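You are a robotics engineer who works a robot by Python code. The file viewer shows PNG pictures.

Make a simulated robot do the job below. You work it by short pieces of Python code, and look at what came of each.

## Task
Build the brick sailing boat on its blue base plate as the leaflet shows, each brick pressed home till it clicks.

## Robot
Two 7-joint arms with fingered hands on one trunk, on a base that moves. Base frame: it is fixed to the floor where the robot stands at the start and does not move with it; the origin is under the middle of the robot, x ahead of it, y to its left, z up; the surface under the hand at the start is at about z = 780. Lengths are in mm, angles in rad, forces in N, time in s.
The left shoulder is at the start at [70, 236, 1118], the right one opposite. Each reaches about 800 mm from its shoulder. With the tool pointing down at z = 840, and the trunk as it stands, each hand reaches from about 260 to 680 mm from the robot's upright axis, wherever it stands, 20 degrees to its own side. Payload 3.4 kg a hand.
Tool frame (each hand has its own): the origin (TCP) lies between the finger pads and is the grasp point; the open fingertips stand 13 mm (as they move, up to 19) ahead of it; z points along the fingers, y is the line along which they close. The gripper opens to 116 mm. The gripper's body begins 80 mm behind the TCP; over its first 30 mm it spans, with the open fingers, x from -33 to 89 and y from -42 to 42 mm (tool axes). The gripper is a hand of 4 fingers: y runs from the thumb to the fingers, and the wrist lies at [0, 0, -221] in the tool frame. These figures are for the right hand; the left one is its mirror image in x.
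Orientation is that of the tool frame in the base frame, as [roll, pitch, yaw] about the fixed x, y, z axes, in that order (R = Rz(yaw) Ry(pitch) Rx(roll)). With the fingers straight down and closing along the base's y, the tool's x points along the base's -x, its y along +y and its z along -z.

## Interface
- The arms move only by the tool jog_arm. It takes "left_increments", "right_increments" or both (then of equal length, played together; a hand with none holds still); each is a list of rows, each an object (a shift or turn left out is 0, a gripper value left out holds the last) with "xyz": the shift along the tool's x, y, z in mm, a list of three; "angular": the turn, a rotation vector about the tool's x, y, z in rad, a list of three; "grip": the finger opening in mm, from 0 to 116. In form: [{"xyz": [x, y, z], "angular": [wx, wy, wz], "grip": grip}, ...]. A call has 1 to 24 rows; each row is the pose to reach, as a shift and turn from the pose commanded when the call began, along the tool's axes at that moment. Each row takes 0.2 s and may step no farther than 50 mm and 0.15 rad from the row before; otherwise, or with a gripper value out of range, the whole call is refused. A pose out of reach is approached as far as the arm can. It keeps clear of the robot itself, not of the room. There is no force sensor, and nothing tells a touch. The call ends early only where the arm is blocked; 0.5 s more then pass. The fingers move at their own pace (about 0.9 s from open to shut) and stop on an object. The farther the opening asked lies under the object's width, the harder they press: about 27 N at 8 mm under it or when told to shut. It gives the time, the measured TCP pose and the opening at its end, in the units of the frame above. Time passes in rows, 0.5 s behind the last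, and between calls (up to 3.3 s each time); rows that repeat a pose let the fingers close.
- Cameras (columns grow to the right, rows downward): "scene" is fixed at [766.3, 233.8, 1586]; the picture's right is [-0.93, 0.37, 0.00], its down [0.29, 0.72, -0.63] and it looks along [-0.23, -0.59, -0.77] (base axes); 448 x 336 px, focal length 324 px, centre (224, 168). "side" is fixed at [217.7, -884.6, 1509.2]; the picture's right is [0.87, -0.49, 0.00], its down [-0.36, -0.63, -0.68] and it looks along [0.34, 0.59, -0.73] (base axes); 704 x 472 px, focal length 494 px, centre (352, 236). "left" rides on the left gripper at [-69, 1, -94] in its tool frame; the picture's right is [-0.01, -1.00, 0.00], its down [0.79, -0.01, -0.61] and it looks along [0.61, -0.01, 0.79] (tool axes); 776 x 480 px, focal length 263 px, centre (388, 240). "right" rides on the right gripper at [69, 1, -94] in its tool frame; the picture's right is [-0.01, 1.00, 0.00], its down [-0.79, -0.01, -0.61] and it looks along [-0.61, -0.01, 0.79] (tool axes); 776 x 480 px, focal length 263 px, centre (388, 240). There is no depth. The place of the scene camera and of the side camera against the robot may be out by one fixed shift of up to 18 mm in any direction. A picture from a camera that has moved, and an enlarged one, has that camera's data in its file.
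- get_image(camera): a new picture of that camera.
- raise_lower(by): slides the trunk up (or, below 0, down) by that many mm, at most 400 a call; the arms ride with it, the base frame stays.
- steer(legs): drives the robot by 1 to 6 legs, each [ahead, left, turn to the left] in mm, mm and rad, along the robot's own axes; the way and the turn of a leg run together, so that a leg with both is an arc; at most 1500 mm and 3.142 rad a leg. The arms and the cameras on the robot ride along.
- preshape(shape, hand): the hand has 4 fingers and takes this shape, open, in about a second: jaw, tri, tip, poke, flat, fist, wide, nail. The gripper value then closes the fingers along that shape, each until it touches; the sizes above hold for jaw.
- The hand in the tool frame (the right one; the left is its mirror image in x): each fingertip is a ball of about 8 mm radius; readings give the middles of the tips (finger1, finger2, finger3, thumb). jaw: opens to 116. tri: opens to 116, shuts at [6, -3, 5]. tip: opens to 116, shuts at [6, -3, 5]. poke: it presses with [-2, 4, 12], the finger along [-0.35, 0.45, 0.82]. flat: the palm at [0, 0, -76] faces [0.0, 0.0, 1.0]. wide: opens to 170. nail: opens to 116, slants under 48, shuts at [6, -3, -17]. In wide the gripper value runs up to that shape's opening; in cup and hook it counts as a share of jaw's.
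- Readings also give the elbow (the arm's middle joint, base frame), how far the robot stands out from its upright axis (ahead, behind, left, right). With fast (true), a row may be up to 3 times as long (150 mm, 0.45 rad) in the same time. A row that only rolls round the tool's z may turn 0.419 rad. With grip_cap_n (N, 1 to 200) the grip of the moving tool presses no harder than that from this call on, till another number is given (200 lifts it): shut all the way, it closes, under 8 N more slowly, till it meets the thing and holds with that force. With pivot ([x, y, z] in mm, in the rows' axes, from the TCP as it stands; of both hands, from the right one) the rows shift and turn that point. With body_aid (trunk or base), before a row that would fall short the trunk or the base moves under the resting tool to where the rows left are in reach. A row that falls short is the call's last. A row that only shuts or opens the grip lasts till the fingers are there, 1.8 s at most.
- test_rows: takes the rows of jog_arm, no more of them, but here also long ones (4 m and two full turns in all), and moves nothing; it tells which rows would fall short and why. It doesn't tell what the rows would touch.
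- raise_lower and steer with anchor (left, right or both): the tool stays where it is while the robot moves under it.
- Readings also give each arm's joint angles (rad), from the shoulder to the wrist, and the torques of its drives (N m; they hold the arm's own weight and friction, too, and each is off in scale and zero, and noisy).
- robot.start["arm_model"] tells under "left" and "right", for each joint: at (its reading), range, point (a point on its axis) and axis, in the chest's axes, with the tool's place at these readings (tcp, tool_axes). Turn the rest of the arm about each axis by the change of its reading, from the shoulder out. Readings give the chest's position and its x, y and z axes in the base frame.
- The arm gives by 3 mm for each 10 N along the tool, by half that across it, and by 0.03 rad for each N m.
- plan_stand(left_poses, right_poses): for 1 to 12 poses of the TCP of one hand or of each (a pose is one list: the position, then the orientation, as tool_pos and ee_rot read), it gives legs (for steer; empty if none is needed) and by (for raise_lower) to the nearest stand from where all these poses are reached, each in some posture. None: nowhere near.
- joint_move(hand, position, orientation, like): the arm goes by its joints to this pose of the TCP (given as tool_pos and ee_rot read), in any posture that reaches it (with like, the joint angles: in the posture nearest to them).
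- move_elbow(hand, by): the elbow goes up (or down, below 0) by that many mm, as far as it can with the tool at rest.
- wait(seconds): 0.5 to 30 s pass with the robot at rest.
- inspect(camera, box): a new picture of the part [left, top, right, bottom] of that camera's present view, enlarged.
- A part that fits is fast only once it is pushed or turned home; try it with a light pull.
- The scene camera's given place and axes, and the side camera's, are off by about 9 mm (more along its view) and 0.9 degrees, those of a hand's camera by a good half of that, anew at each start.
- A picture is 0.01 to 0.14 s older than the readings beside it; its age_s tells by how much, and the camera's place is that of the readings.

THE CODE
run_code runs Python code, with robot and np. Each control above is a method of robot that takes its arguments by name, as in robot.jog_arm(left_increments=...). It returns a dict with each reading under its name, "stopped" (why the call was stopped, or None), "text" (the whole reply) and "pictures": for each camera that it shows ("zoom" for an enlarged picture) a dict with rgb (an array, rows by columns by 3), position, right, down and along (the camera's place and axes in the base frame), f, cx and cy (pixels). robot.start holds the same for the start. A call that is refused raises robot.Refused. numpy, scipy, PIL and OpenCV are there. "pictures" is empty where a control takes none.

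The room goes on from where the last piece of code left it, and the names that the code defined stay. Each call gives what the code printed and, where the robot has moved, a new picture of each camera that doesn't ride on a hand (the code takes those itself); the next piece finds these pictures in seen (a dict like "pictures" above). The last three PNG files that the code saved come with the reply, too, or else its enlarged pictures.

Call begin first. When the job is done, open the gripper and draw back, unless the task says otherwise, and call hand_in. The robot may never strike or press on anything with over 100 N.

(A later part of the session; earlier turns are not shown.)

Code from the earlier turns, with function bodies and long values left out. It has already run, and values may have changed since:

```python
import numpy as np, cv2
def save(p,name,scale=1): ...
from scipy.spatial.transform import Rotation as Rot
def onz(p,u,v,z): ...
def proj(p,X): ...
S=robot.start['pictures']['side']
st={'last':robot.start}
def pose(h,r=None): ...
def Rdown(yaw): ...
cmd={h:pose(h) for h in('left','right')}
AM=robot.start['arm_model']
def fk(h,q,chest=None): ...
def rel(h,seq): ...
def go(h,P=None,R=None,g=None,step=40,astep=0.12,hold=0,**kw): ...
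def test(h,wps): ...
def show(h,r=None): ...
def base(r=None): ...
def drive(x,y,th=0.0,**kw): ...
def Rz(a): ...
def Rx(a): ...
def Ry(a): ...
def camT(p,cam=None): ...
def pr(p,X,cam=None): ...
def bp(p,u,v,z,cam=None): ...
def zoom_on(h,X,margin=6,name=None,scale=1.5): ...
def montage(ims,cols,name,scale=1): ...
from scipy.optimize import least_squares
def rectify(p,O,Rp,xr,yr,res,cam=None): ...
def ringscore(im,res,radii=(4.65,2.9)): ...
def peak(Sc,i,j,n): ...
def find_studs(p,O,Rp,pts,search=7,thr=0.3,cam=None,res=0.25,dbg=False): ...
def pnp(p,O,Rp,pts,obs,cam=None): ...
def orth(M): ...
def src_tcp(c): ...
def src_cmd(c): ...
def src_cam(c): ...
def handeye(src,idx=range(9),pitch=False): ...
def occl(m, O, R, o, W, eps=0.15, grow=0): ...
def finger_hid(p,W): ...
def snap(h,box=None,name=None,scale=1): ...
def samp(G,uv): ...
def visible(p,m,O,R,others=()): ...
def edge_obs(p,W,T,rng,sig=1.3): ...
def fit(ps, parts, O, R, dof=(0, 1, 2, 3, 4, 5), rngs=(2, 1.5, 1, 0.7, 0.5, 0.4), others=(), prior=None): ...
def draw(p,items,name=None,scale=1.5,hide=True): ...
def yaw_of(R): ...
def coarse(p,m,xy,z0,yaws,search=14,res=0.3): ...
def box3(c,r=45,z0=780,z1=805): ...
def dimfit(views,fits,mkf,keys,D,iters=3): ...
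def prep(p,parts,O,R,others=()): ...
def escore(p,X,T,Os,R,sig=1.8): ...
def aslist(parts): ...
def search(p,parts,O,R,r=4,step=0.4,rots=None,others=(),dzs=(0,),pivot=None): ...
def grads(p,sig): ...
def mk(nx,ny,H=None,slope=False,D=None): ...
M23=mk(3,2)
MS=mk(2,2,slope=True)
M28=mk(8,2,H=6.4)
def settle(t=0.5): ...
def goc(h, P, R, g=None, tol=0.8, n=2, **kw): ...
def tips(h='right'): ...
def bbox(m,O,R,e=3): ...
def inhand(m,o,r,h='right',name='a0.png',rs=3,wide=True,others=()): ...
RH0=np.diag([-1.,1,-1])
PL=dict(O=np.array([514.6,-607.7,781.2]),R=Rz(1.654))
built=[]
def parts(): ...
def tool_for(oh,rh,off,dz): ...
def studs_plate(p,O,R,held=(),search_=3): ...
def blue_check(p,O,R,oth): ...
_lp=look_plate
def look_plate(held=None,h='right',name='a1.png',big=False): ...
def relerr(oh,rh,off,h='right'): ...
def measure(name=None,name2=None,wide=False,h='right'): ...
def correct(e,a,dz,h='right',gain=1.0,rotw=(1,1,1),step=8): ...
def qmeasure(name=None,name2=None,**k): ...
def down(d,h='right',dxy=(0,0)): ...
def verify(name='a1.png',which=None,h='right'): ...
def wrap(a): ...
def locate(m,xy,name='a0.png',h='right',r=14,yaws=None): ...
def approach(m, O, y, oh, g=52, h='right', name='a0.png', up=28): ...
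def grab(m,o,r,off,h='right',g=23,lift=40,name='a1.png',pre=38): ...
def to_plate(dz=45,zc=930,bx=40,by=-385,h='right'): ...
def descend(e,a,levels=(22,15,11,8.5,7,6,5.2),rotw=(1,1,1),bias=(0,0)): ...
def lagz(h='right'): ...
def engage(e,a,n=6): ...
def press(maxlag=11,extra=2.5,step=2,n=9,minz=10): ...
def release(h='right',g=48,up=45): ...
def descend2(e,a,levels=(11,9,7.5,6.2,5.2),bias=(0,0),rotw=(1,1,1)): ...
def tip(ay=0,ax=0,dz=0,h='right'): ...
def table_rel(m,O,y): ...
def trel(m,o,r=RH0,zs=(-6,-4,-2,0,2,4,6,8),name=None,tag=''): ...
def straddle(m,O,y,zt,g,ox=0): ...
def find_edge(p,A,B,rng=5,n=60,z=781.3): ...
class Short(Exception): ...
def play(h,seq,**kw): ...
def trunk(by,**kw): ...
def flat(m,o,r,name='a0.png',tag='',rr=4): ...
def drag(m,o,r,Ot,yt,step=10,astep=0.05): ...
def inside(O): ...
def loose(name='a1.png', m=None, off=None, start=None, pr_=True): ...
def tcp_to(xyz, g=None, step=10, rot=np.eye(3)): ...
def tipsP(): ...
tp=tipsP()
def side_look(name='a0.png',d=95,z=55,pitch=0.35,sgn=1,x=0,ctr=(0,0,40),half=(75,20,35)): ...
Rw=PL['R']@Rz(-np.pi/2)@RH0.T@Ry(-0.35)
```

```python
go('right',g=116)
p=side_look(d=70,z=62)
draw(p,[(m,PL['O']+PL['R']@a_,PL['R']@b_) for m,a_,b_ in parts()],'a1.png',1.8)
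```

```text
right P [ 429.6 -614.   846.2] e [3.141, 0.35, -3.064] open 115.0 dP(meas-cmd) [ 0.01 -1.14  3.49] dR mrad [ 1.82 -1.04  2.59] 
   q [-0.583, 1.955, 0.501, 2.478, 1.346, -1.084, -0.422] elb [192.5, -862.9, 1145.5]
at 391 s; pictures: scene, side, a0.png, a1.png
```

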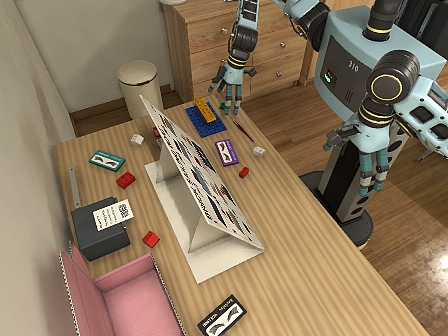

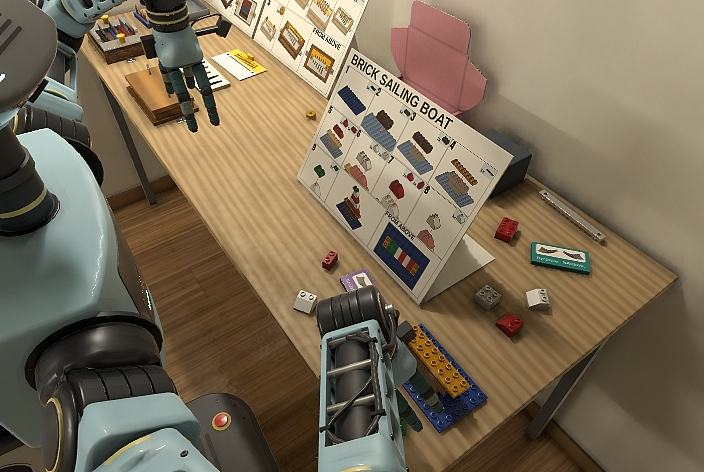

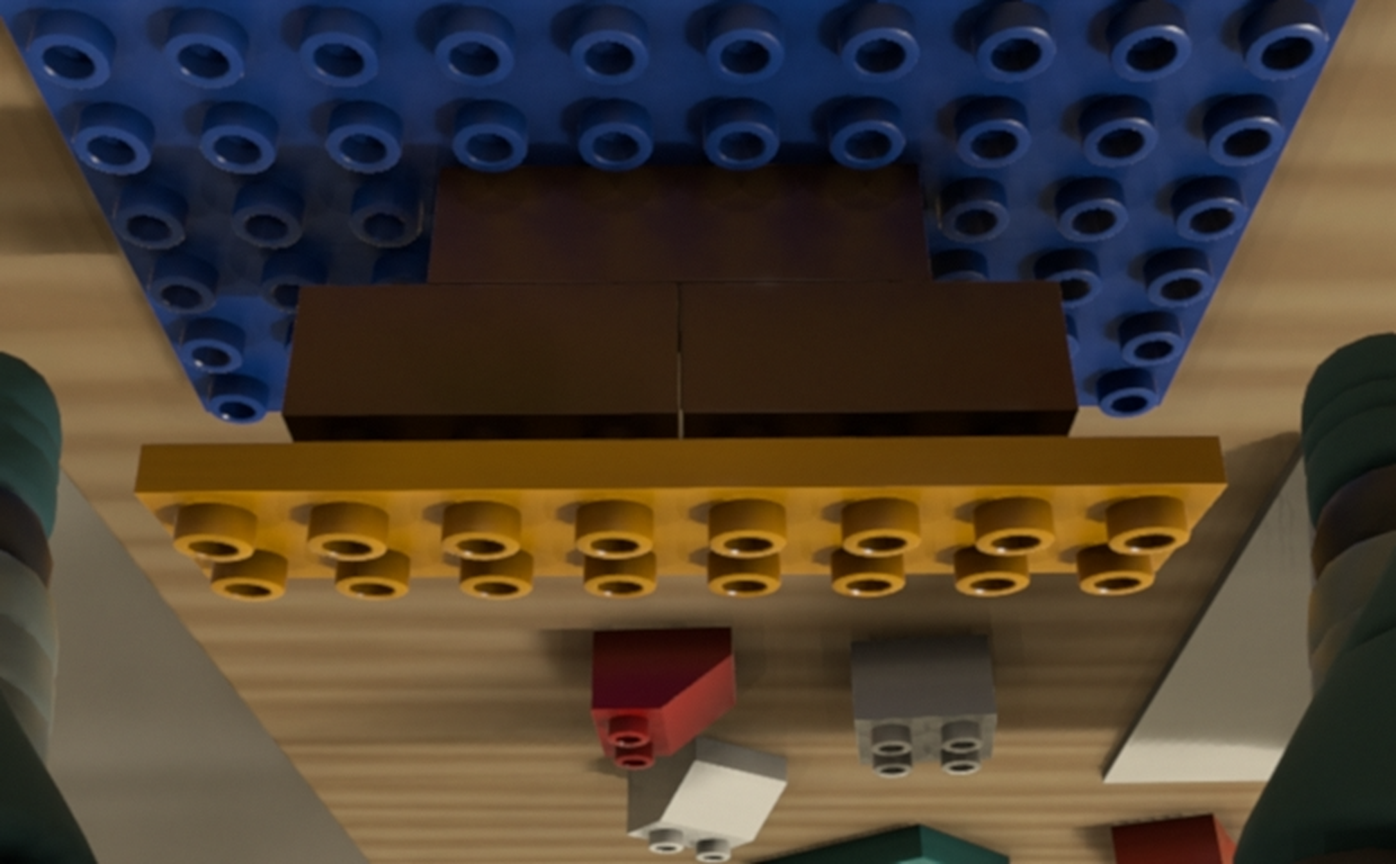

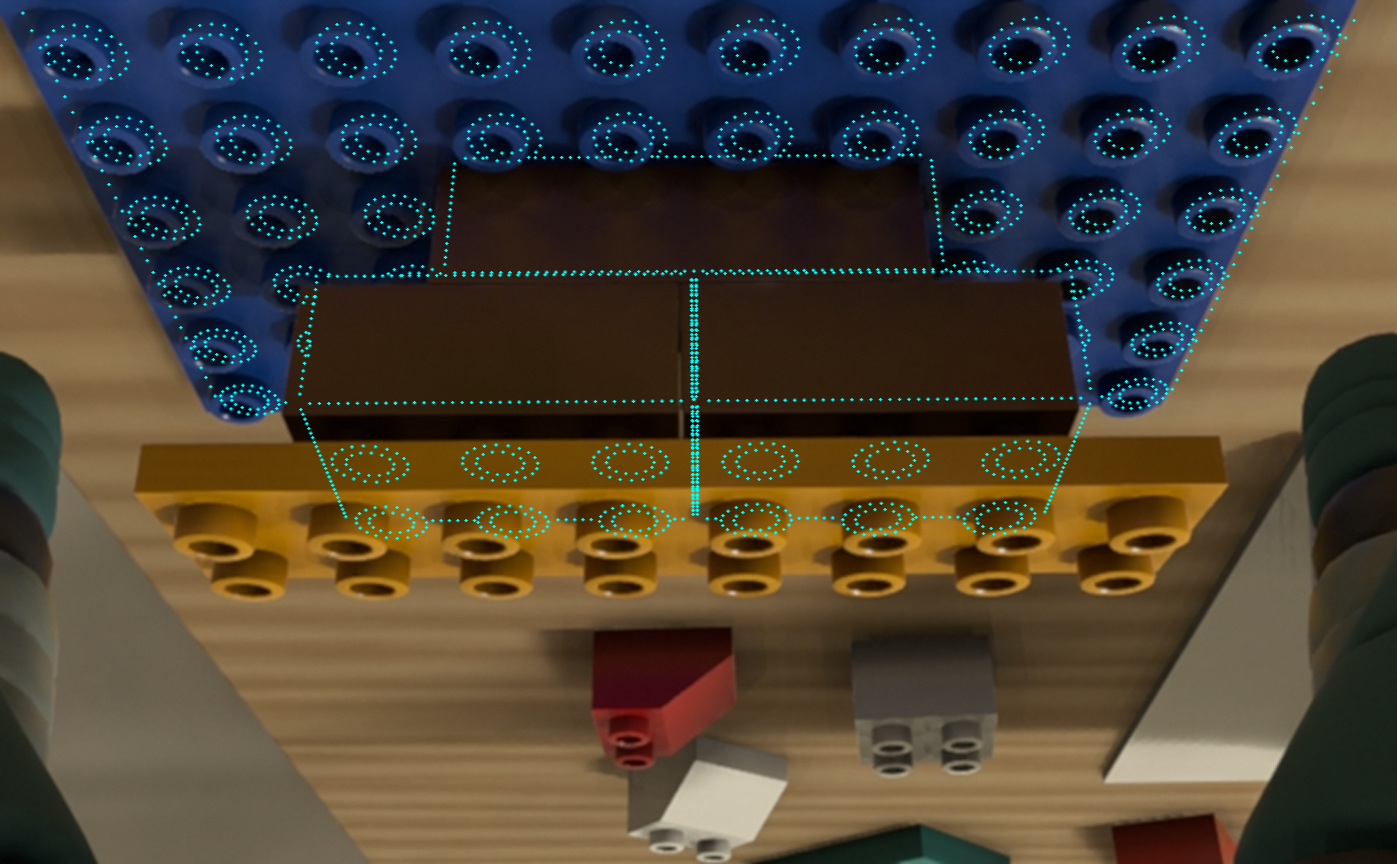

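```python
go('right',cmd['right'][0]+[0,0,60])
P=PL['O']+PL['R']@[0,34,100]; goc('right',P,PL['R']@RH0.T,g=30); settle(1); e,a=loose(name=None)
tp=tipsP(); go('right',cmd['right'][0]-PL['R']@[tp[:,0].mean(),tp[2:,1].mean()-11,tp[2:,2].mean()-(51.2+19)],step=8,hold=1); e,a=loose()
tp=tipsP(); go('right',cmd['right'][0]-PL['R']@[tp[:,0].mean(),tp[2:,1].mean()-11,2],step=8,hold=1); e,a=loose()
st['lag0']=lagz()
for i in range(9):
    down(2); e,a=loose()
    if abs(a[0])<0.02 or lagz()-st['lag0']>9 or np.hypot(*e[:2])>1.2 or a[0]>0.15: break
```

```text
plate [ 499.64 -607.26  781.36] yaw 1.6453 tilt [-1.74  1.14] studs 29 res 0.035 ring-edge diff [-0.06 -0.    0.24] {'n': 1149, 'inl': 0.57, 'med': 0.088}
!!! PLATE GRID OFF (-1, 0) {(-1, -1): 19, (-1, 0): 3, (-1, 1): 18, (0, -1): 21, (0, 0): 4, (0, 1): 20, (1, -1): 25, (1, 0): 10, (1, 1): 24}

part [-0.14  0.03  2.13] rot [113.   3.  -1.] inl 0.74 | tips x [-18.5  19.1  19.2 -19.6] y [57.9 57.1 11.9 11.8] z [44.7 43.1 43.4 43.4] | lag 0.5 tq [8.93, 3.83, 6.09]
plate [ 499.86 -608.33  781.54] yaw 1.6450 tilt [-2.33  0.77] studs 29 res 0.039 ring-edge diff [-0.07 -0.01 -0.  ] {'n': 1125, 'inl': 0.55, 'med': 0.089}
!!! PLATE GRID OFF (-1, 0) {(-1, -1): 19, (-1, 0): 4, (-1, 1): 12, (0, -1): 21, (0, 0): 5, (0, 1): 13, (1, -1): 25, (1, 0): 11, (1, 1): 17}

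part [-0.21  0.09  2.3 ] rot [116.   3.  -2.] inl 0.76 | tips x [-19.7  17.9  18.1 -20.7] y [58.3 57.5 12.3 12.2] z [20.6 18.9 19.2 19.2] | lag 0.9 tq [9.38, 3.41, 5.76]
part [-0.21  0.1   2.23] rot [118.   1.  -1.] inl 0.73 | tips x [-19.   18.6  18.7 -20.1] y [56.1 55.3 10.1 10. ] z [18.2 16.6 16.9 16.9] | lag 0.6 tq [8.74, 4.04, 6.08]
part [-0.14  0.11  2.22] rot [117.   1.  -1.] inl 0.7 | tips x [-18.2  19.3  19.5 -19.3] y [55.9 55.1  9.9  9.8] z [16.6 15.  15.3 15.3] | lag -0.4 tq [8.76, 3.68, 5.93]
part [-0.12  0.08  2.21] rot [115.   0.  -1.] inl 0.71 | tips x [-18.7  18.9  19.  -19.8] y [55.4 54.7  9.5  9.4] z [15.8 14.2 14.6 14.6] | lag 1.5 tq [7.63, 3.29, 4.12]
part [-0.15  0.15  2.27] rot [118.   1.  -1.] inl 0.7 | tips x [-18.8  18.8  18.3 -19.3] y [54.9 54.2  8.3  9.2] z [14.9 13.1 14.8 14.5] | lag 3.1 tq [6.62, 3.87, 3.42]
part [-0.19  0.08  2.31] rot [117.   2.  -1.] inl 0.69 | tips x [-18.7  18.9  18.8 -19.3] y [54.8 54.   8.7  9.1] z [14.9 13.3 14.2 14.8] | lag 5.3 tq [4.49, 3.43, 2.12]
part [-0.16  0.09  2.23] rot [111.   2.  -2.] inl 0.71 | tips x [-18.5  19.1  18.8 -17.9] y [55.2 54.2  8.9  8.2] z [14.7 13.  14.2 14.3] | lag 7.2 tq [2.61, 3.69, 0.74]
part [-0.21 -0.11  1.12] rot [-22.   3.  -3.] inl 0.56 | tips x [-17.9  19.7  18.9 -18.5] y [55.  54.2  9.5 10. ] z [12.4 10.8 13.6 13. ] | lag 7.2 tq [2.78, 4.09, 1.12]
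plate [ 500.04 -607.8   780.92] yaw 1.6471 tilt [-0.39  0.53] studs 28 res 0.047 ring-edge diff [-0.09 -0.    0.02] {'n': 1149, 'inl': 0.55, 'med': 0.089}
!!! PLATE GRID OFF (-1, 0) {(-1, -1): 19, (-1, 0): 4, (-1, 1): 12, (0, -1): 21, (0, 0): 5, (0, 1): 13, (1, -1): 25, (1, 0): 11, (1, 1): 17}

part [-0.24 -0.06  1.15] rot [-26.   4.  -3.] inl 0.58 | tips x [-17.6  20.   19.1 -18.9] y [55.9 55.  10.4  9.2] z [12.2 10.3 13.5 11.4] | lag 8.4 tq [1.36, 3.53, 0.15]
part [-0.27 -0.12  1.11] rot [-24.   3.  -3.] inl 0.58 | tips x [-17.7  19.9  19.  -18.7] y [55.4 54.5  9.8  9.7] z [12.1 10.4 13.6 11.8] | lag 10.4 tq [1.05, 4.23, -0.54]
at 406 s; pictures: scene, side, a1.png
```

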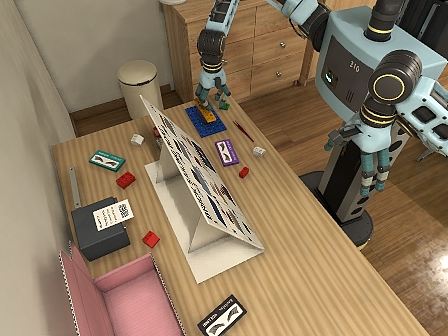

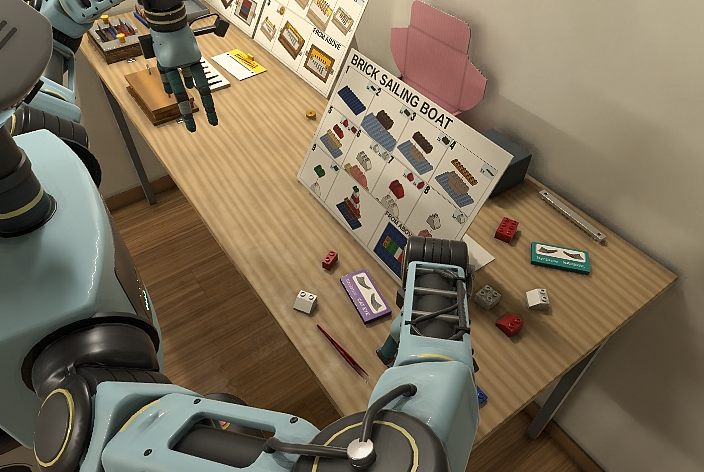

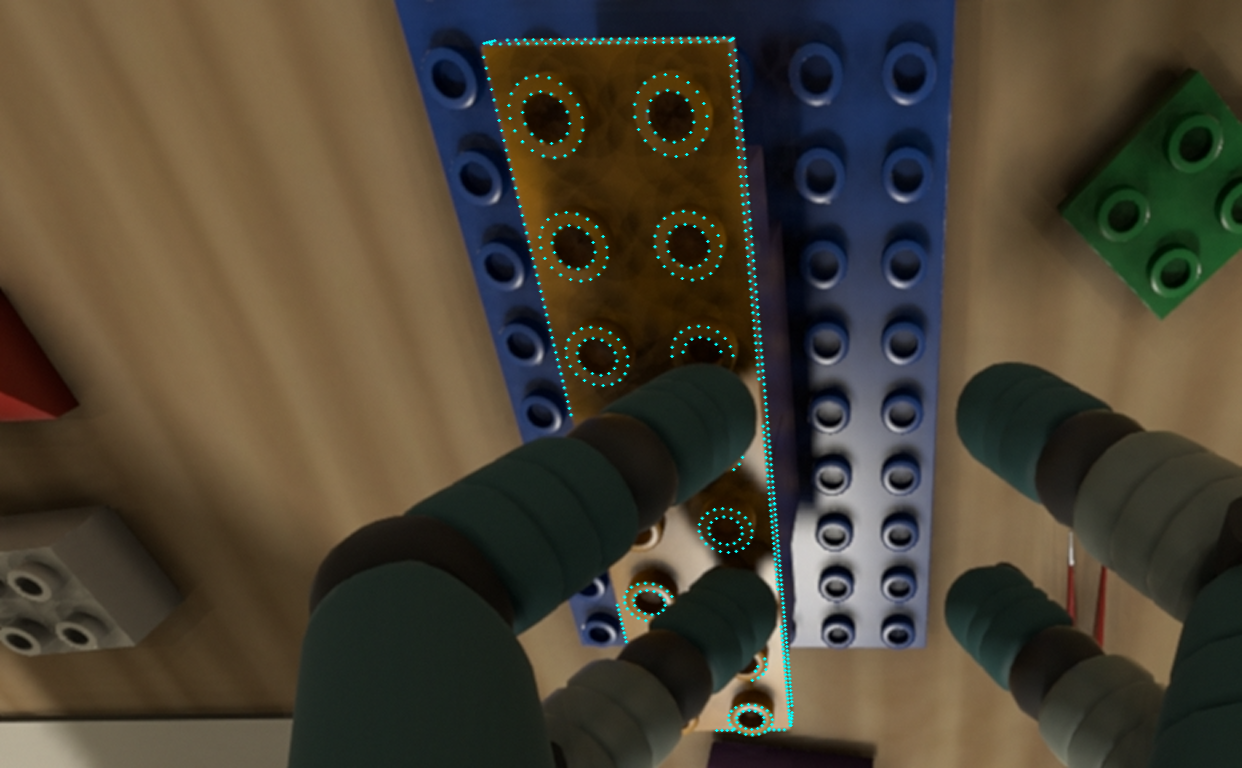

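```python
def look_plate(held=None,h='right',name='a1.png',big=False):
    p=_lp(held,h,name,big); P,Rt=pose(h)
    oth=([(held[0],P+Rt@held[1],Rt@held[2])] if held else [])+[(m,PL['O']+PL['R']@a,PL['R']@b) for m,a,b in built]
    res=blue_check(p,PL['O'],PL['R'],oth); k=min(res,key=lambda k:(res[k],k!=(0,0)))
    if res[k]<res[(0,0)]-2: print('!!! PLATE GRID OFF',k,res)
    return p
def two_tip_press(x,yy,top,maxlag=10,idx=(2,3),stop=None,hover=17):
    idx=list(idx); go('right',cmd['right'][0]+[0,0,max(0,lagz())+7],step=4,hold=1); loose(name=None)
    for dz in(hover+2,hover-1):
        tp=tipsP(); go('right',cmd['right'][0]-PL['R']@[tp[:,0].mean()-x,tp[idx,1].mean()-yy,tp[idx,2].mean()-(top+dz)],step=6,hold=1); e,a=loose(name=None)
    l0=lagz()
    for i in range(10):
        down(2.2); e,a=loose()
        if lagz()-l0>maxlag or np.hypot(*e[:2])>1.2 or abs(a).max()>0.06: break
    return e,a
e,a=two_tip_press(0,-5,51.2,maxlag=11)
```

```text
part [-0.26 -0.14  1.13] rot [-22.   3.  -3.] inl 0.59 | tips x [-19.2  18.4  18.9 -20. ] y [58.  57.2 11.1 11. ] z [20.7 19.1 19.7 19.2] | lag 0.9 tq [8.77, 4.2, 6.16]
part [-0.24 -0.08  0.96] rot [-17.   5.  -6.] inl 0.57 | tips x [-17.7  19.9  18.9 -18.3] y [42.2 41.3 -4.3 -3.8] z [20.  18.3 18.5 19. ] | lag 1.1 tq [10.02, 3.05, 6.11]
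part [-0.23  0.03  1.03] rot [-15.   3.  -4.] inl 0.58 | tips x [-17.7  19.9  18.9 -18.3] y [40.9 40.1 -5.5 -5.1] z [16.9 15.3 15.4 15.9] | lag 0.3 tq [9.27, 3.77, 5.91]
part [-0.26  0.15  1.08] rot [-12.   3.  -2.] inl 0.56 | tips x [-18.7  18.9  17.9 -19.3] y [40.6 39.8 -5.8 -5.4] z [14.3 12.7 12.8 13.4] | lag 0.2 tq [8.89, 3.0, 5.65]
part [-0.2   0.02  0.98] rot [-18.   5.  -4.] inl 0.52 | tips x [-18.7  18.9  18.  -18.5] y [40.6 39.7 -5.9 -6.2] z [13.6 11.9 12.2 13.8] | lag 2.9 tq [7.51, 3.16, 4.51]
part [-0.16 -0.06  0.72] rot [-20.   4.  -5.] inl 0.55 | tips x [-17.8  19.8  18.8 -18.3] y [40.7 39.7 -5.8 -5.5] z [13.2 11.5 12.1 12.6] | lag 5.1 tq [6.34, 4.15, 3.75]
part [-0.24 -0.09  0.91] rot [-18.   2.  -5.] inl 0.54 | tips x [-18.   19.6  19.5 -18.5] y [40.5 39.6 -6.1 -5.6] z [12.9 11.1 13.  12.6] | lag 6.8 tq [5.01, 3.17, 3.03]
part [-0.15 -0.23  0.54] rot [ 4.  2. -6.] inl 0.5 | tips x [-17.5  20.1  19.9 -16.8] y [40.7 39.7 -5.9 -5.5] z [12.  10.2 12.3 11.8] | lag 7.2 tq [3.65, 4.2, 1.72]
part [-0.09 -0.19  0.42] rot [ 4.  1. -4.] inl 0.51 | tips x [-17.5  20.1  20.3 -16.8] y [40.4 39.4 -5.7 -5.8] z [11.9 10.3 11.3 11.9] | lag 9.4 tq [1.25, 3.81, 0.08]
part [-0.07 -0.21  0.44] rot [ 0.  2. -5.] inl 0.51 | tips x [-17.5  20.1  19.3 -18.2] y [40.2 39.3 -6.5 -5.8] z [11.   9.6 11.2 11.5] | lag 11.2 tq [0.21, 3.65, -1.22]
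part [-0.01 -0.21  0.3 ] rot [ 7. -1. -4.] inl 0.52 | tips x [-17.5  20.1  19.3 -18.2] y [40.2 39.2 -6.5 -5.8] z [11.1  9.5 11.3 11.8] | lag 13.5 tq [-0.99, 3.93, -2.4]
at 416 s; pictures: scene, side, a1.png
```

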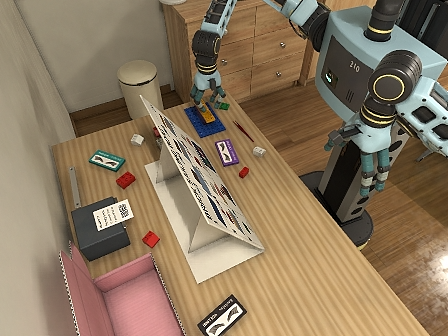

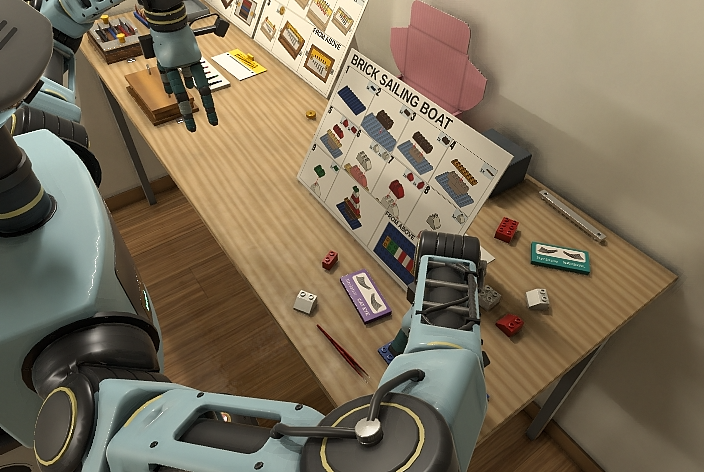

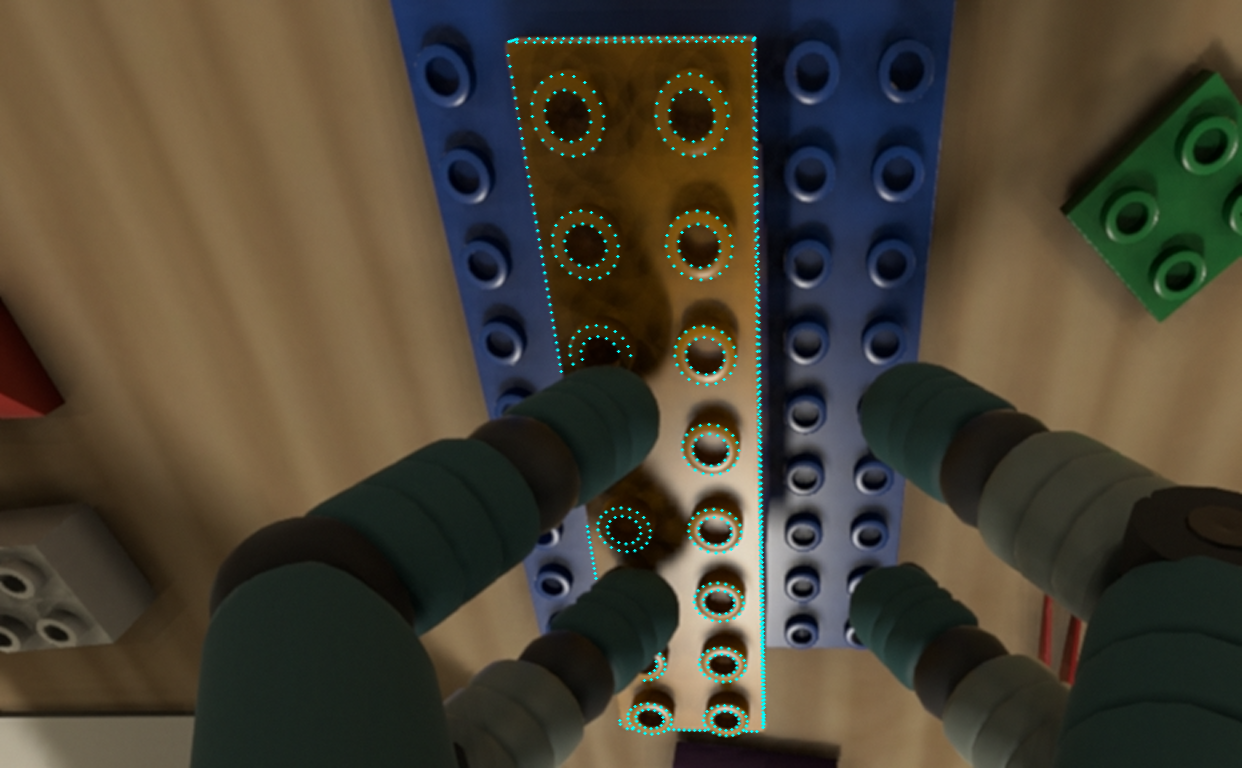

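```python
e,a=two_tip_press(0,5,51.2,maxlag=11,hover=16)
go('right',cmd['right'][0]+[0,0,45],step=6,hold=1); go('right',g=116)
built.append((M28,np.array([0,0,44.8]),np.eye(3)))
go('right',cmd['right'][0]+[0,0,25])
p=side_look(d=70,z=62)
def refit_all(p,name='a1.png'):
    O,R,s=search(p,parts(),PL['O'],PL['R'],r=3,step=0.5,dzs=(-1,0,1)); O,R,info=fit(p,parts(),O,R,rngs=(1,.7,.5,.4)); print('all',O,info)
    if name: draw(p,[(m,O+R@a_,R@b_) for m,a_,b_ in parts()],name,1.8)
    return O,R
O,R=refit_all(p)
for i,(m,o_,r_) in enumerate(built):
    oth=[(m2,O+R@o2,R@r2) for j,(m2,o2,r2) in enumerate(parts()) if j!=i+1]
    O2,R2,info=fit(p,m,O+R@o_,R@r_,dof=(2,),rngs=(1,.7,.5,.4),others=oth); print(i,R.T@(O2-O)-o_,info)
```

```text
part [-0.09 -0.19  0.4 ] rot [10.  1. -5.] inl 0.51 | tips x [-19.2  18.4  18.  -19.8] y [42.  41.1 -5.6 -4.7] z [19.8 18.2 18.3 18.8] | lag 0.4 tq [9.66, 3.78, 6.18]
part [-0.08 -0.06  0.55] rot [17. -1. -2.] inl 0.56 | tips x [-18.   19.6  18.7 -18.9] y [51.3 50.4  4.9  4.4] z [19.8 18.2 18.2 18.5] | lag 1.0 tq [9.55, 3.26, 5.95]
part [-0.12 -0.07  0.49] rot [19.  0. -3.] inl 0.57 | tips x [-17.9  19.7  18.8 -18.8] y [52.7 51.8  6.3  5.8] z [15.5 13.8 13.7 14.1] | lag -0.1 tq [8.98, 3.11, 5.86]
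part [-0.09 -0.04  0.54] rot [20.  1. -3.] inl 0.6 | tips x [-17.9  19.7  18.8 -18.8] y [52.3 51.5  6.   5.4] z [13.5 11.9 11.8 12.2] | lag 0.8 tq [9.02, 3.95, 6.16]
part [-0.17 -0.07  0.6 ] rot [21. -1. -3.] inl 0.61 | tips x [-18.8  18.8  18.  -19.6] y [51.5 50.7  5.2  4.6] z [11.8 10.2 10.1 10.4] | lag 0.8 tq [8.82, 3.13, 5.5]
part [-0.1  -0.1   0.47] rot [21.  0. -3.] inl 0.57 | tips x [-18.7  18.9  18.9 -18.5] y [51.5 50.6  6.2  5.3] z [10.6  9.  10.1 10. ] | lag 2.0 tq [7.64, 3.08, 4.59]
part [-0.14 -0.05  0.46] rot [24. -2. -3.] inl 0.56 | tips x [-18.   19.9  17.4 -19.8] y [40.4 39.1  3.5  2.8] z [8.  9.9 8.9 8.9] | lag 2.4 tq [7.67, 3.54, 4.74]
part [-0.12  0.01  0.39] rot [23. -0. -3.] inl 0.53 | tips x [-18.2  20.9  18.  -19.3] y [44.1 41.8  1.8  1.6] z [6.8 8.  7.9 8.3] | lag 4.7 tq [6.13, 3.86, 3.84]
part [-0.15  0.01  0.46] rot [25.  0. -3.] inl 0.57 | tips x [-18.   20.6  18.1 -19.5] y [44.9 42.7  1.5  1.6] z [7.7 7.9 8.8 8.2] | lag 6.6 tq [4.86, 3.35, 2.3]
part [-0.13  0.02  0.41] rot [23. -0. -3.] inl 0.57 | tips x [-17.9  20.1  18.6 -18.7] y [42.6 41.3  2.4  1.5] z [7.2 6.3 8.5 8.8] | lag 8.1 tq [2.89, 3.41, 0.95]
part [-0.16  0.03  0.37] rot [24. -2. -2.] inl 0.56 | tips x [-17.3  20.5  18.6 -19.4] y [40.  38.9  1.7  2.2] z [5.9 6.3 8.3 8.2] | lag 10.0 tq [0.58, 3.55, -0.59]
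part [-0.11 -0.    0.28] rot [14. -3. -3.] inl 0.58 | tips x [-17.5  20.2  19.1 -19. ] y [43.1 40.1  2.2  2.1] z [5.8 6.1 8.4 7.2] | lag 10.1 tq [-0.5, 4.12, -1.23]
part [-0.1   0.01  0.18] rot [13. -2. -3.] inl 0.55 | tips x [-17.5  20.2  18.3 -19. ] y [42.2 39.2  2.6  1.9] z [5.5 5.8 8.6 7.3] | lag 13.8 tq [-2.06, 4.29, -2.31]
right P [ 426.1 -613.   843. ] e [3.138, 0.353, -3.029] open 115.6 dP(meas-cmd) [-0.86  3.04 -1.02] dR mrad [ 3.21 -3.28 -3.3 ] 
   q [-0.572, 1.925, 0.483, 2.491, 1.333, -1.082, -0.468] elb [189.8, -865.6, 1138.9]
all [ 496.06 -608.75  781.  ] {'n': 2450, 'inl': 0.63, 'med': 0.108}
0 [ 0.   0.  -0.2] {'n': 118, 'inl': 0.64, 'med': 0.087}
1 [-0.   -0.    0.24] {'n': 117, 'inl': 0.71, 'med': 0.067}
2 [-0.   -0.    0.21] {'n': 138, 'inl': 0.69, 'med': 0.082}
3 [ 0.    0.   -0.02] {'n': 853, 'inl': 0.71, 'med': 0.09}
at 435 s; pictures: scene, side, a0.png, a1.png
```

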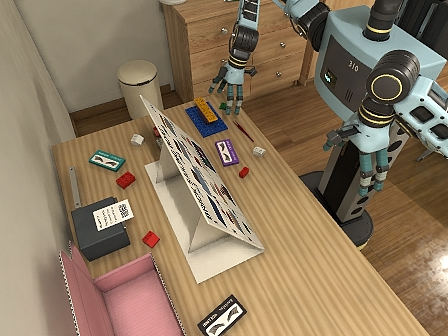

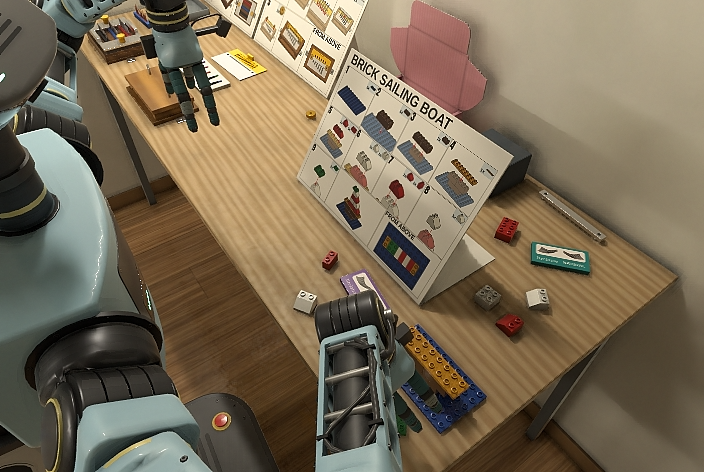

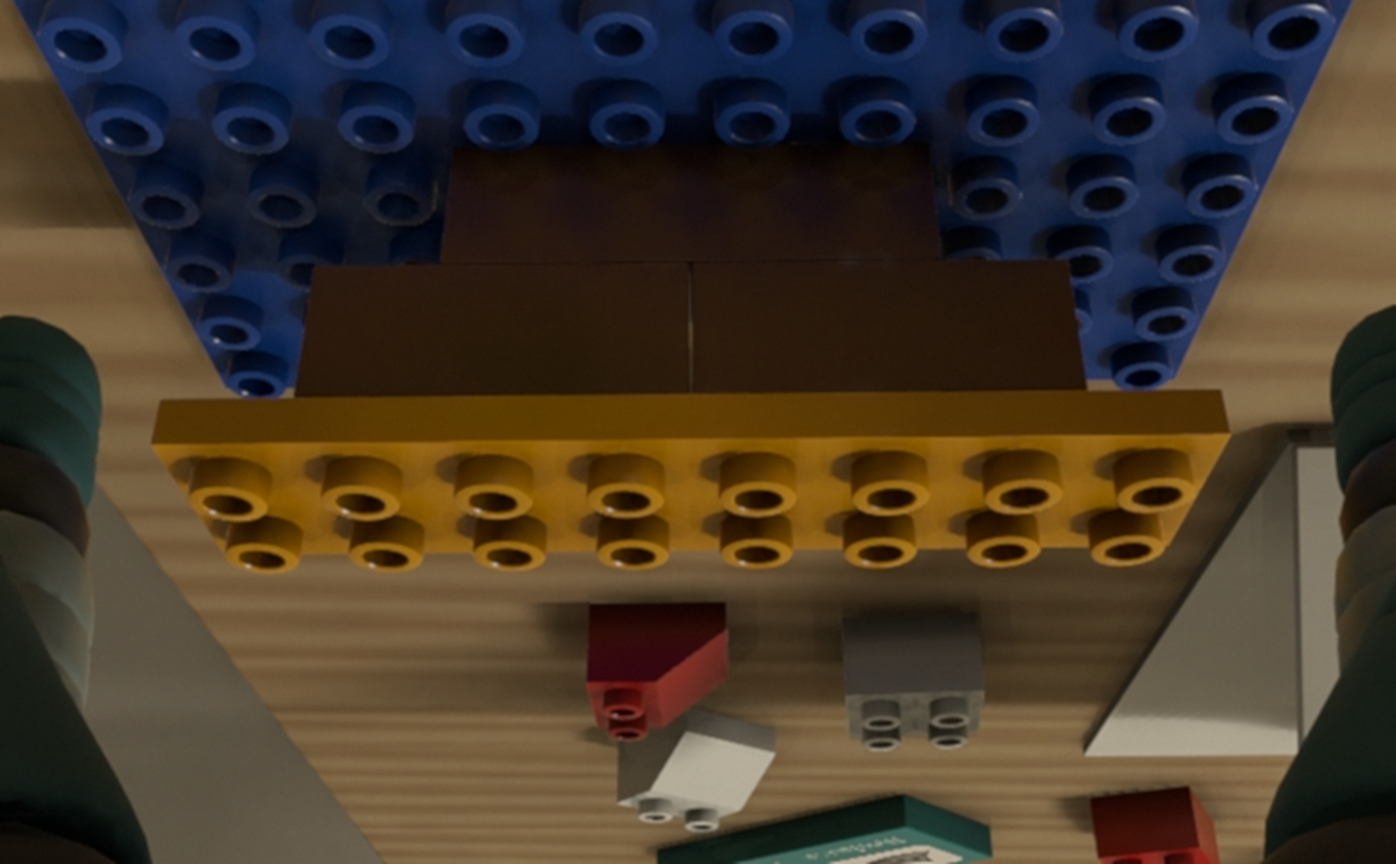

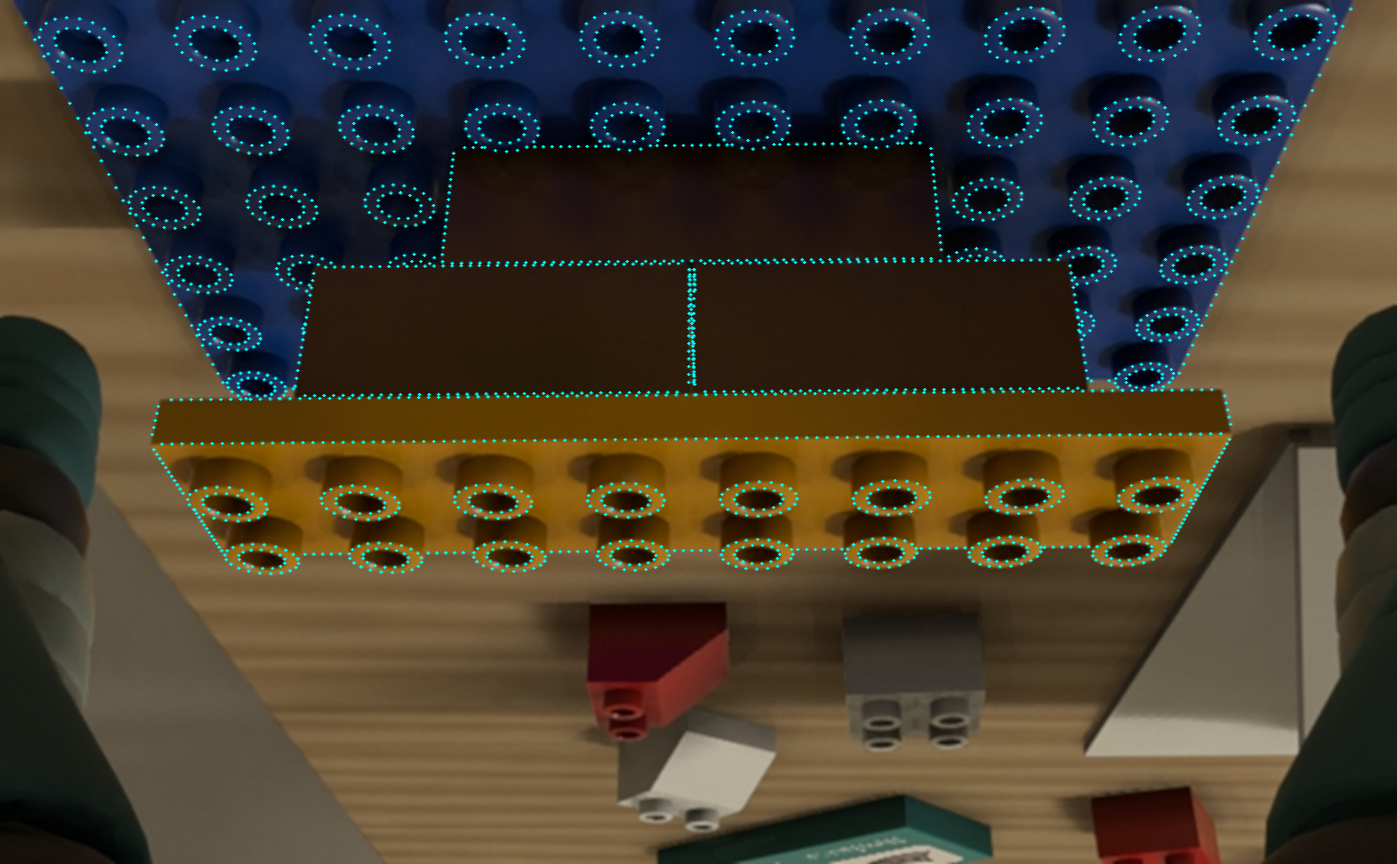

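```python
go('right',cmd['right'][0]+[0,0,80],g=60); go('right',[420,-600,940],Rdown(-np.pi+0.1))
def zoom_fixed(cam,X,margin=2,name=None):
    p0=robot.start['pictures'][cam]; H,W=p0['rgb'].shape[:2]; uv=proj(p0,X); lo=uv.min(0)-margin; hi=uv.max(0)+margin; c=(lo+hi)/2
    w=max(hi[0]-lo[0],(hi[1]-lo[1])*W/H,W/6); hh=w*H/W
    return snap(cam,[c[0]-w/2,c[1]-hh/2,c[0]+w/2,c[1]+hh/2],name,1.5)
def loc_fixed(cam,m,xy,name):
    p=zoom_fixed(cam,box3(xy,35)); best=None
    out=[search(p,m,np.array([xy[0],xy[1],781.]),Rz(t),r=14,step=1.4) for t in np.arange(-np.pi,np.pi if m['slope'] else 0,0.1)]
    O,R,s=max(out,key=lambda t:t[2]); O,R,info=fit(p,m,O,R,dof=(0,1,5),rngs=(2,1.5,1,.7)); print(cam,O,'yaw %.2f'%yaw_of(R),s)
    return draw(p,[(m,O,R)],None,1)
ims=[loc_fixed('scene',M23,(822,-439),0),loc_fixed('scene',MS,(798,-216),0)]
montage(ims,2,'a0.png',1.5)
q=snap('scene',[40,130,240,290],'a1.png',2.4)
q=snap('side',[0,120,300,472],'a2.png',1.5); print(base())
```

```text
scene [ 823.94 -438.02  781.  ] yaw -2.64 0.648
scene [ 799.21 -213.63  781.  ] yaw 2.19 0.7
[  38.1  -378.4     0.01]
at 438 s; pictures: scene, side, a0.png, a1.png, a2.png
```

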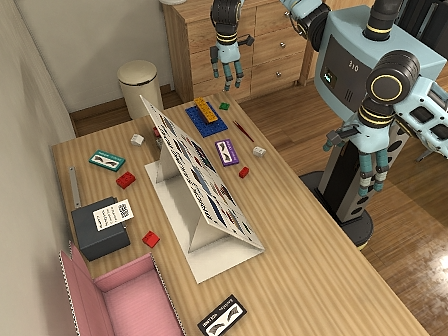

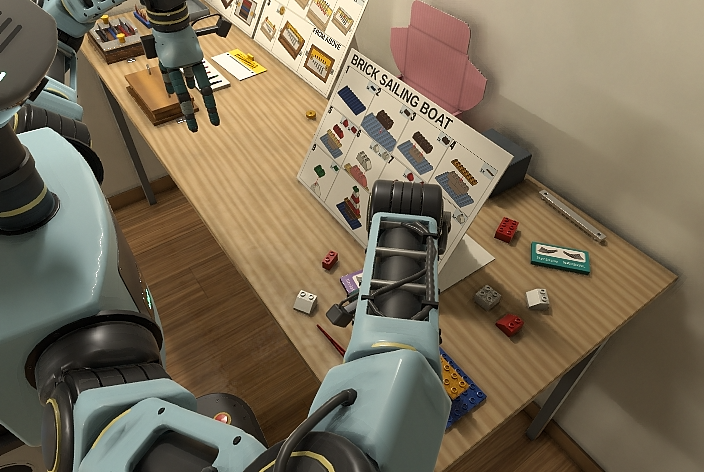

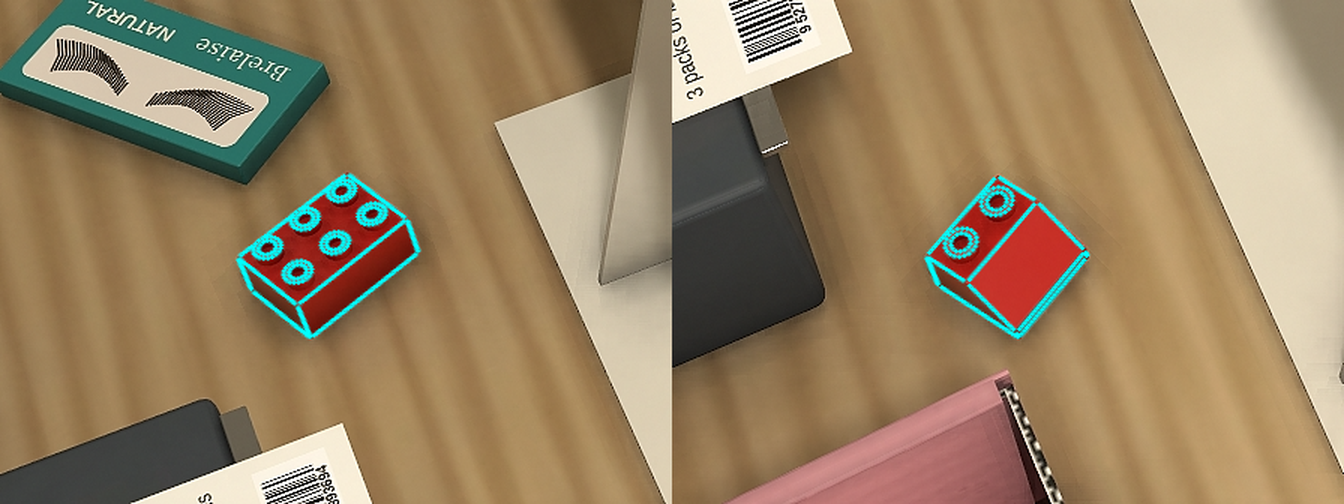

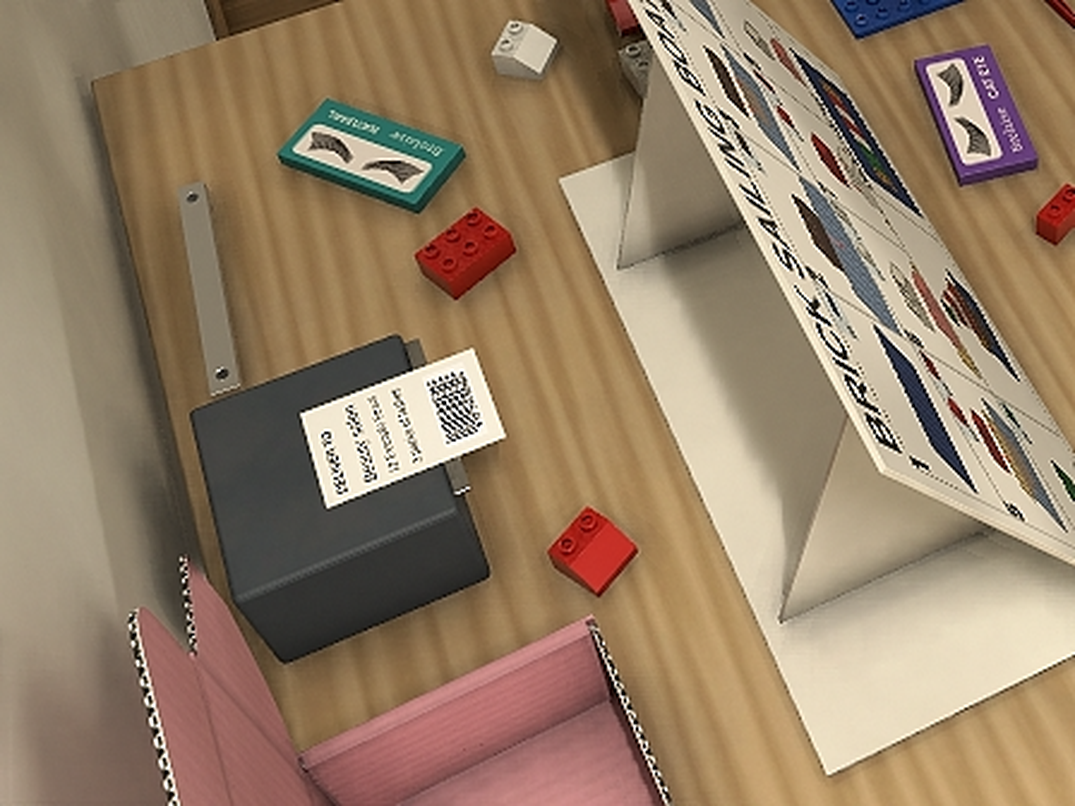

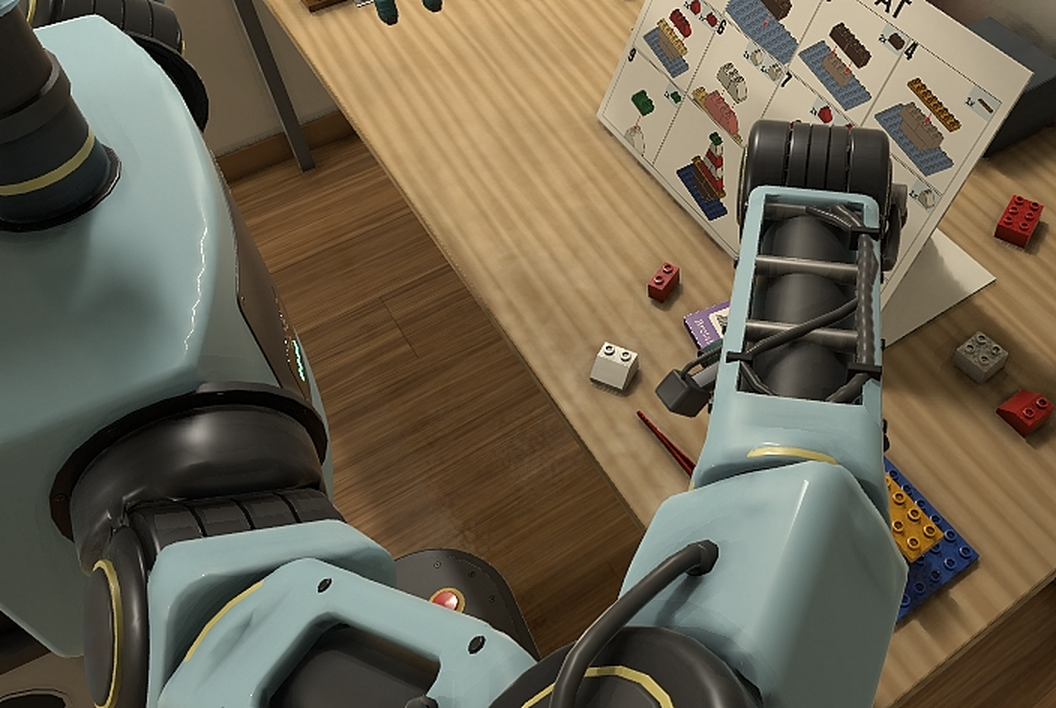

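```python
pl=snap('left',name='a0.png',scale=1.3); print(camT(pl)[0],base())
save(S,'a1.png',1.6)
for z in(200,250,300): print(z,onz(S,119,413,z),onz(S,62,434,z),onz(S,101,400,z))
def fkb(h,q,b,cz):
    return fk(h,q,(np.array([b[0]+2,b[1],cz]),Rz(b[2])))
RNG={h:np.array(AM[h]['range']) for h in('left','right')}
def ik(h,P,R,b,cz,q0,elb=None,w=0.02):
    def res(q):
        Pf,Rf,pts,_=fkb(h,q,b,cz); r=[Pf-P,200*Rot.from_matrix(Rf@R.T).as_rotvec()]
        r.append(w*(pts[3]-elb) if elb is not None else 0.5*(q-q0))
        return np.concatenate(r)
    lo,hi=RNG[h][:,0]+0.03,RNG[h][:,1]-0.03
    s=least_squares(res,np.clip(q0,lo+1e-3,hi-1e-3),bounds=(lo,hi)); Pf,Rf,pts,_=fkb(h,s.x,b,cz)
    return s.x,np.linalg.norm(Pf-P),pts
LF=np.array([[522,-79,781],[567,-496,781],[712,-484,1051],[678,-62,1050.]])
u,v=np.meshgrid(np.linspace(0,1,60),np.linspace(0,1,40)); u=u.reshape(-1,1); v=v.reshape(-1,1)
LFP=(LF[0]*(1-u)+LF[1]*u)*(1-v)+(LF[3]*(1-u)+LF[2]*u)*v
def segd(A,B,X=LFP):
    d=B-A; t=np.clip((X-A)@d/(d@d),0,1); return np.linalg.norm(X-A-t[:,None]*d,axis=1).min()
def clear(pts,P,R):
    return dict(upper=round(segd(pts[1],pts[3])),fore=round(segd(pts[3],pts[5])),hand=round(segd(pts[5],P)),cam=round(segd(P+R@[40,0,-150],P+R@[80,0,-105])))
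q0=np.array(st['last']['right_joint angles'])
for name,Pt,yaws,cands in (('r23',np.array([815,-437,798.]),(0.5,-2.64),[((170,-330,0.8),1250),((170,-330,0.8),1330),((200,-380,0.6),1300),((200,-400,0.9),1250),((200,-300,0.6),1300)]),
                           ('slope',np.array([784,-204,798.]),(2.19,),[((150,-120,1.0),1300),((170,-150,1.2),1330),((170,-100,0.8),1330),((170,-170,1.2),1380)])):
    for b,cz in cands:
        for yy in yaws:
            R=Rz(yy)@RH0.T; sh=fkb('right',q0,b,cz)[2][1]; elb=(sh+Pt+[0,0,221])/2+[0,0,200]; best=None
            for qq in (q0,np.array([2,1.5,-1.5,1.2,0,0.5,0]),np.array([0.5,1.5,0,1.2,1.5,-0.5,1.5]),np.array([0.5,1.5,0,1.2,1.5,-0.5,-1.5])):
                q,err,pts=ik('right',Pt,R,b,cz,qq,elb); c=err+0.02*np.linalg.norm(pts[3]-elb)
                if best is None or c<best[0]-0.1: best=(c,q,err,pts)
            c,q,err,pts=best; print(name,b,cz,yy,'err %.1f'%err,q,'elbow',pts[3].round(),clear(pts,Pt,R))
```

```text
[ 405.41  -87.29 1132.6 ] [  38.1  -378.4     0.01]
200 [-51.83 -78.83 200.  ] [-194.73  -62.85  200.  ] [-87.18 -16.21 200.  ]
250 [ -41.53 -109.61  250.  ] [-178.98  -94.23  250.  ] [-75.54 -49.37 250.  ]
300 [ -31.24 -140.38  300.  ] [-163.23 -125.61  300.  ] [-63.89 -82.54 300.  ]
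r23 (170, -330, 0.8) 1250 0.5 err 0.0 [ 1.67  1.28 -2.54  1.35  1.86 -0.74 -1.35] elbow [ 638. -556. 1237.] {'upper': 213, 'fore': 61, 'hand': 111, 'cam': 100}
r23 (170, -330, 0.8) 1250 -2.64 err 0.0 [ 1.67  1.28 -2.54  1.35 -1.28  0.74 -1.35] elbow [ 638. -556. 1237.] {'upper': 213, 'fore': 61, 'hand': 111, 'cam': 175}
r23 (170, -330, 0.8) 1330 0.5 err 0.0 [ 1.32  1.02 -2.54  1.04  2.32 -0.54 -1.61] elbow [ 651. -496. 1269.] {'upper': 227, 'fore': 71, 'hand': 111, 'cam': 100}
r23 (170, -330, 0.8) 1330 -2.64 err 0.0 [ 1.32  1.02 -2.54  1.04 -0.83  0.54 -1.61] elbow [ 651. -496. 1269.] {'upper': 227, 'fore': 71, 'hand': 111, 'cam': 175}
r23 (200, -380, 0.6) 1300 0.5 err 0.0 [ 1.47  0.72 -2.54  1.13 -1.04  0.63  1.85] elbow [ 661. -553. 1255.] {'upper': 222, 'fore': 70, 'hand': 111, 'cam': 100}
r23 (200, -380, 0.6) 1300 -2.64 err 0.0 [ 1.47  0.72 -2.54  1.13 -1.04  0.63 -1.3 ] elbow [ 661. -553. 1255.] {'upper': 222, 'fore': 70, 'hand': 111, 'cam': 175}
r23 (200, -400, 0.9) 1250 0.5 err 0.1 [ 1.72  1.37 -2.54  1.54  1.65 -0.76 -1.05] elbow [ 680. -601. 1238.] {'upper': 223, 'fore': 71, 'hand': 111, 'cam': 100}
r23 (200, -400, 0.9) 1250 -2.64 err 0.9 [-1.12  2.12 -0.03  1.55 -0.94  0.44 -1.26] elbow [ 698. -527. 1287.] {'upper': 240, 'fore': 83, 'hand': 110, 'cam': 175}
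r23 (200, -300, 0.6) 1300 0.5 err 0.0 [ 1.48  0.92 -2.54  1.19 -1.09  0.61  1.72] elbow [ 653. -528. 1261.] {'upper': 222, 'fore': 69, 'hand': 111, 'cam': 100}
r23 (200, -300, 0.6) 1300 -2.64 err 0.0 [ 1.48  0.92 -2.54  1.19 -1.09  0.61 -1.43] elbow [ 653. -528. 1261.] {'upper': 222, 'fore': 69, 'hand': 111, 'cam': 175}
slope (150, -120, 1.0) 1300 2.19 err 0.0 [ 1.47  1.44 -2.54  1.34 -1.21  0.55  0.09] elbow [ 639. -293. 1273.] {'upper': 229, 'fore': 65, 'hand': 99, 'cam': 150}
slope (170, -150, 1.2) 1330 2.19 err 0.0 [ 1.25  1.53 -2.54  1.37 -1.    0.34  0.02] elbow [ 676. -254. 1300.] {'upper': 250, 'fore': 76, 'hand': 99, 'cam': 150}
slope (170, -100, 0.8) 1330 2.19 err 0.0 [ 1.38  1.09 -2.54  1.23 -1.09  0.49  0.08] elbow [ 649. -284. 1281.] {'upper': 235, 'fore': 68, 'hand': 99, 'cam': 150}
slope (170, -170, 1.2) 1380 2.19 err 0.0 [ 1.01  1.24 -2.54  1.14 -0.27  0.26 -0.46] elbow [ 679. -213. 1305.] {'upper': 255, 'fore': 78, 'hand': 99, 'cam': 150}
at 438 s; pictures: a0.png, a1.png
```

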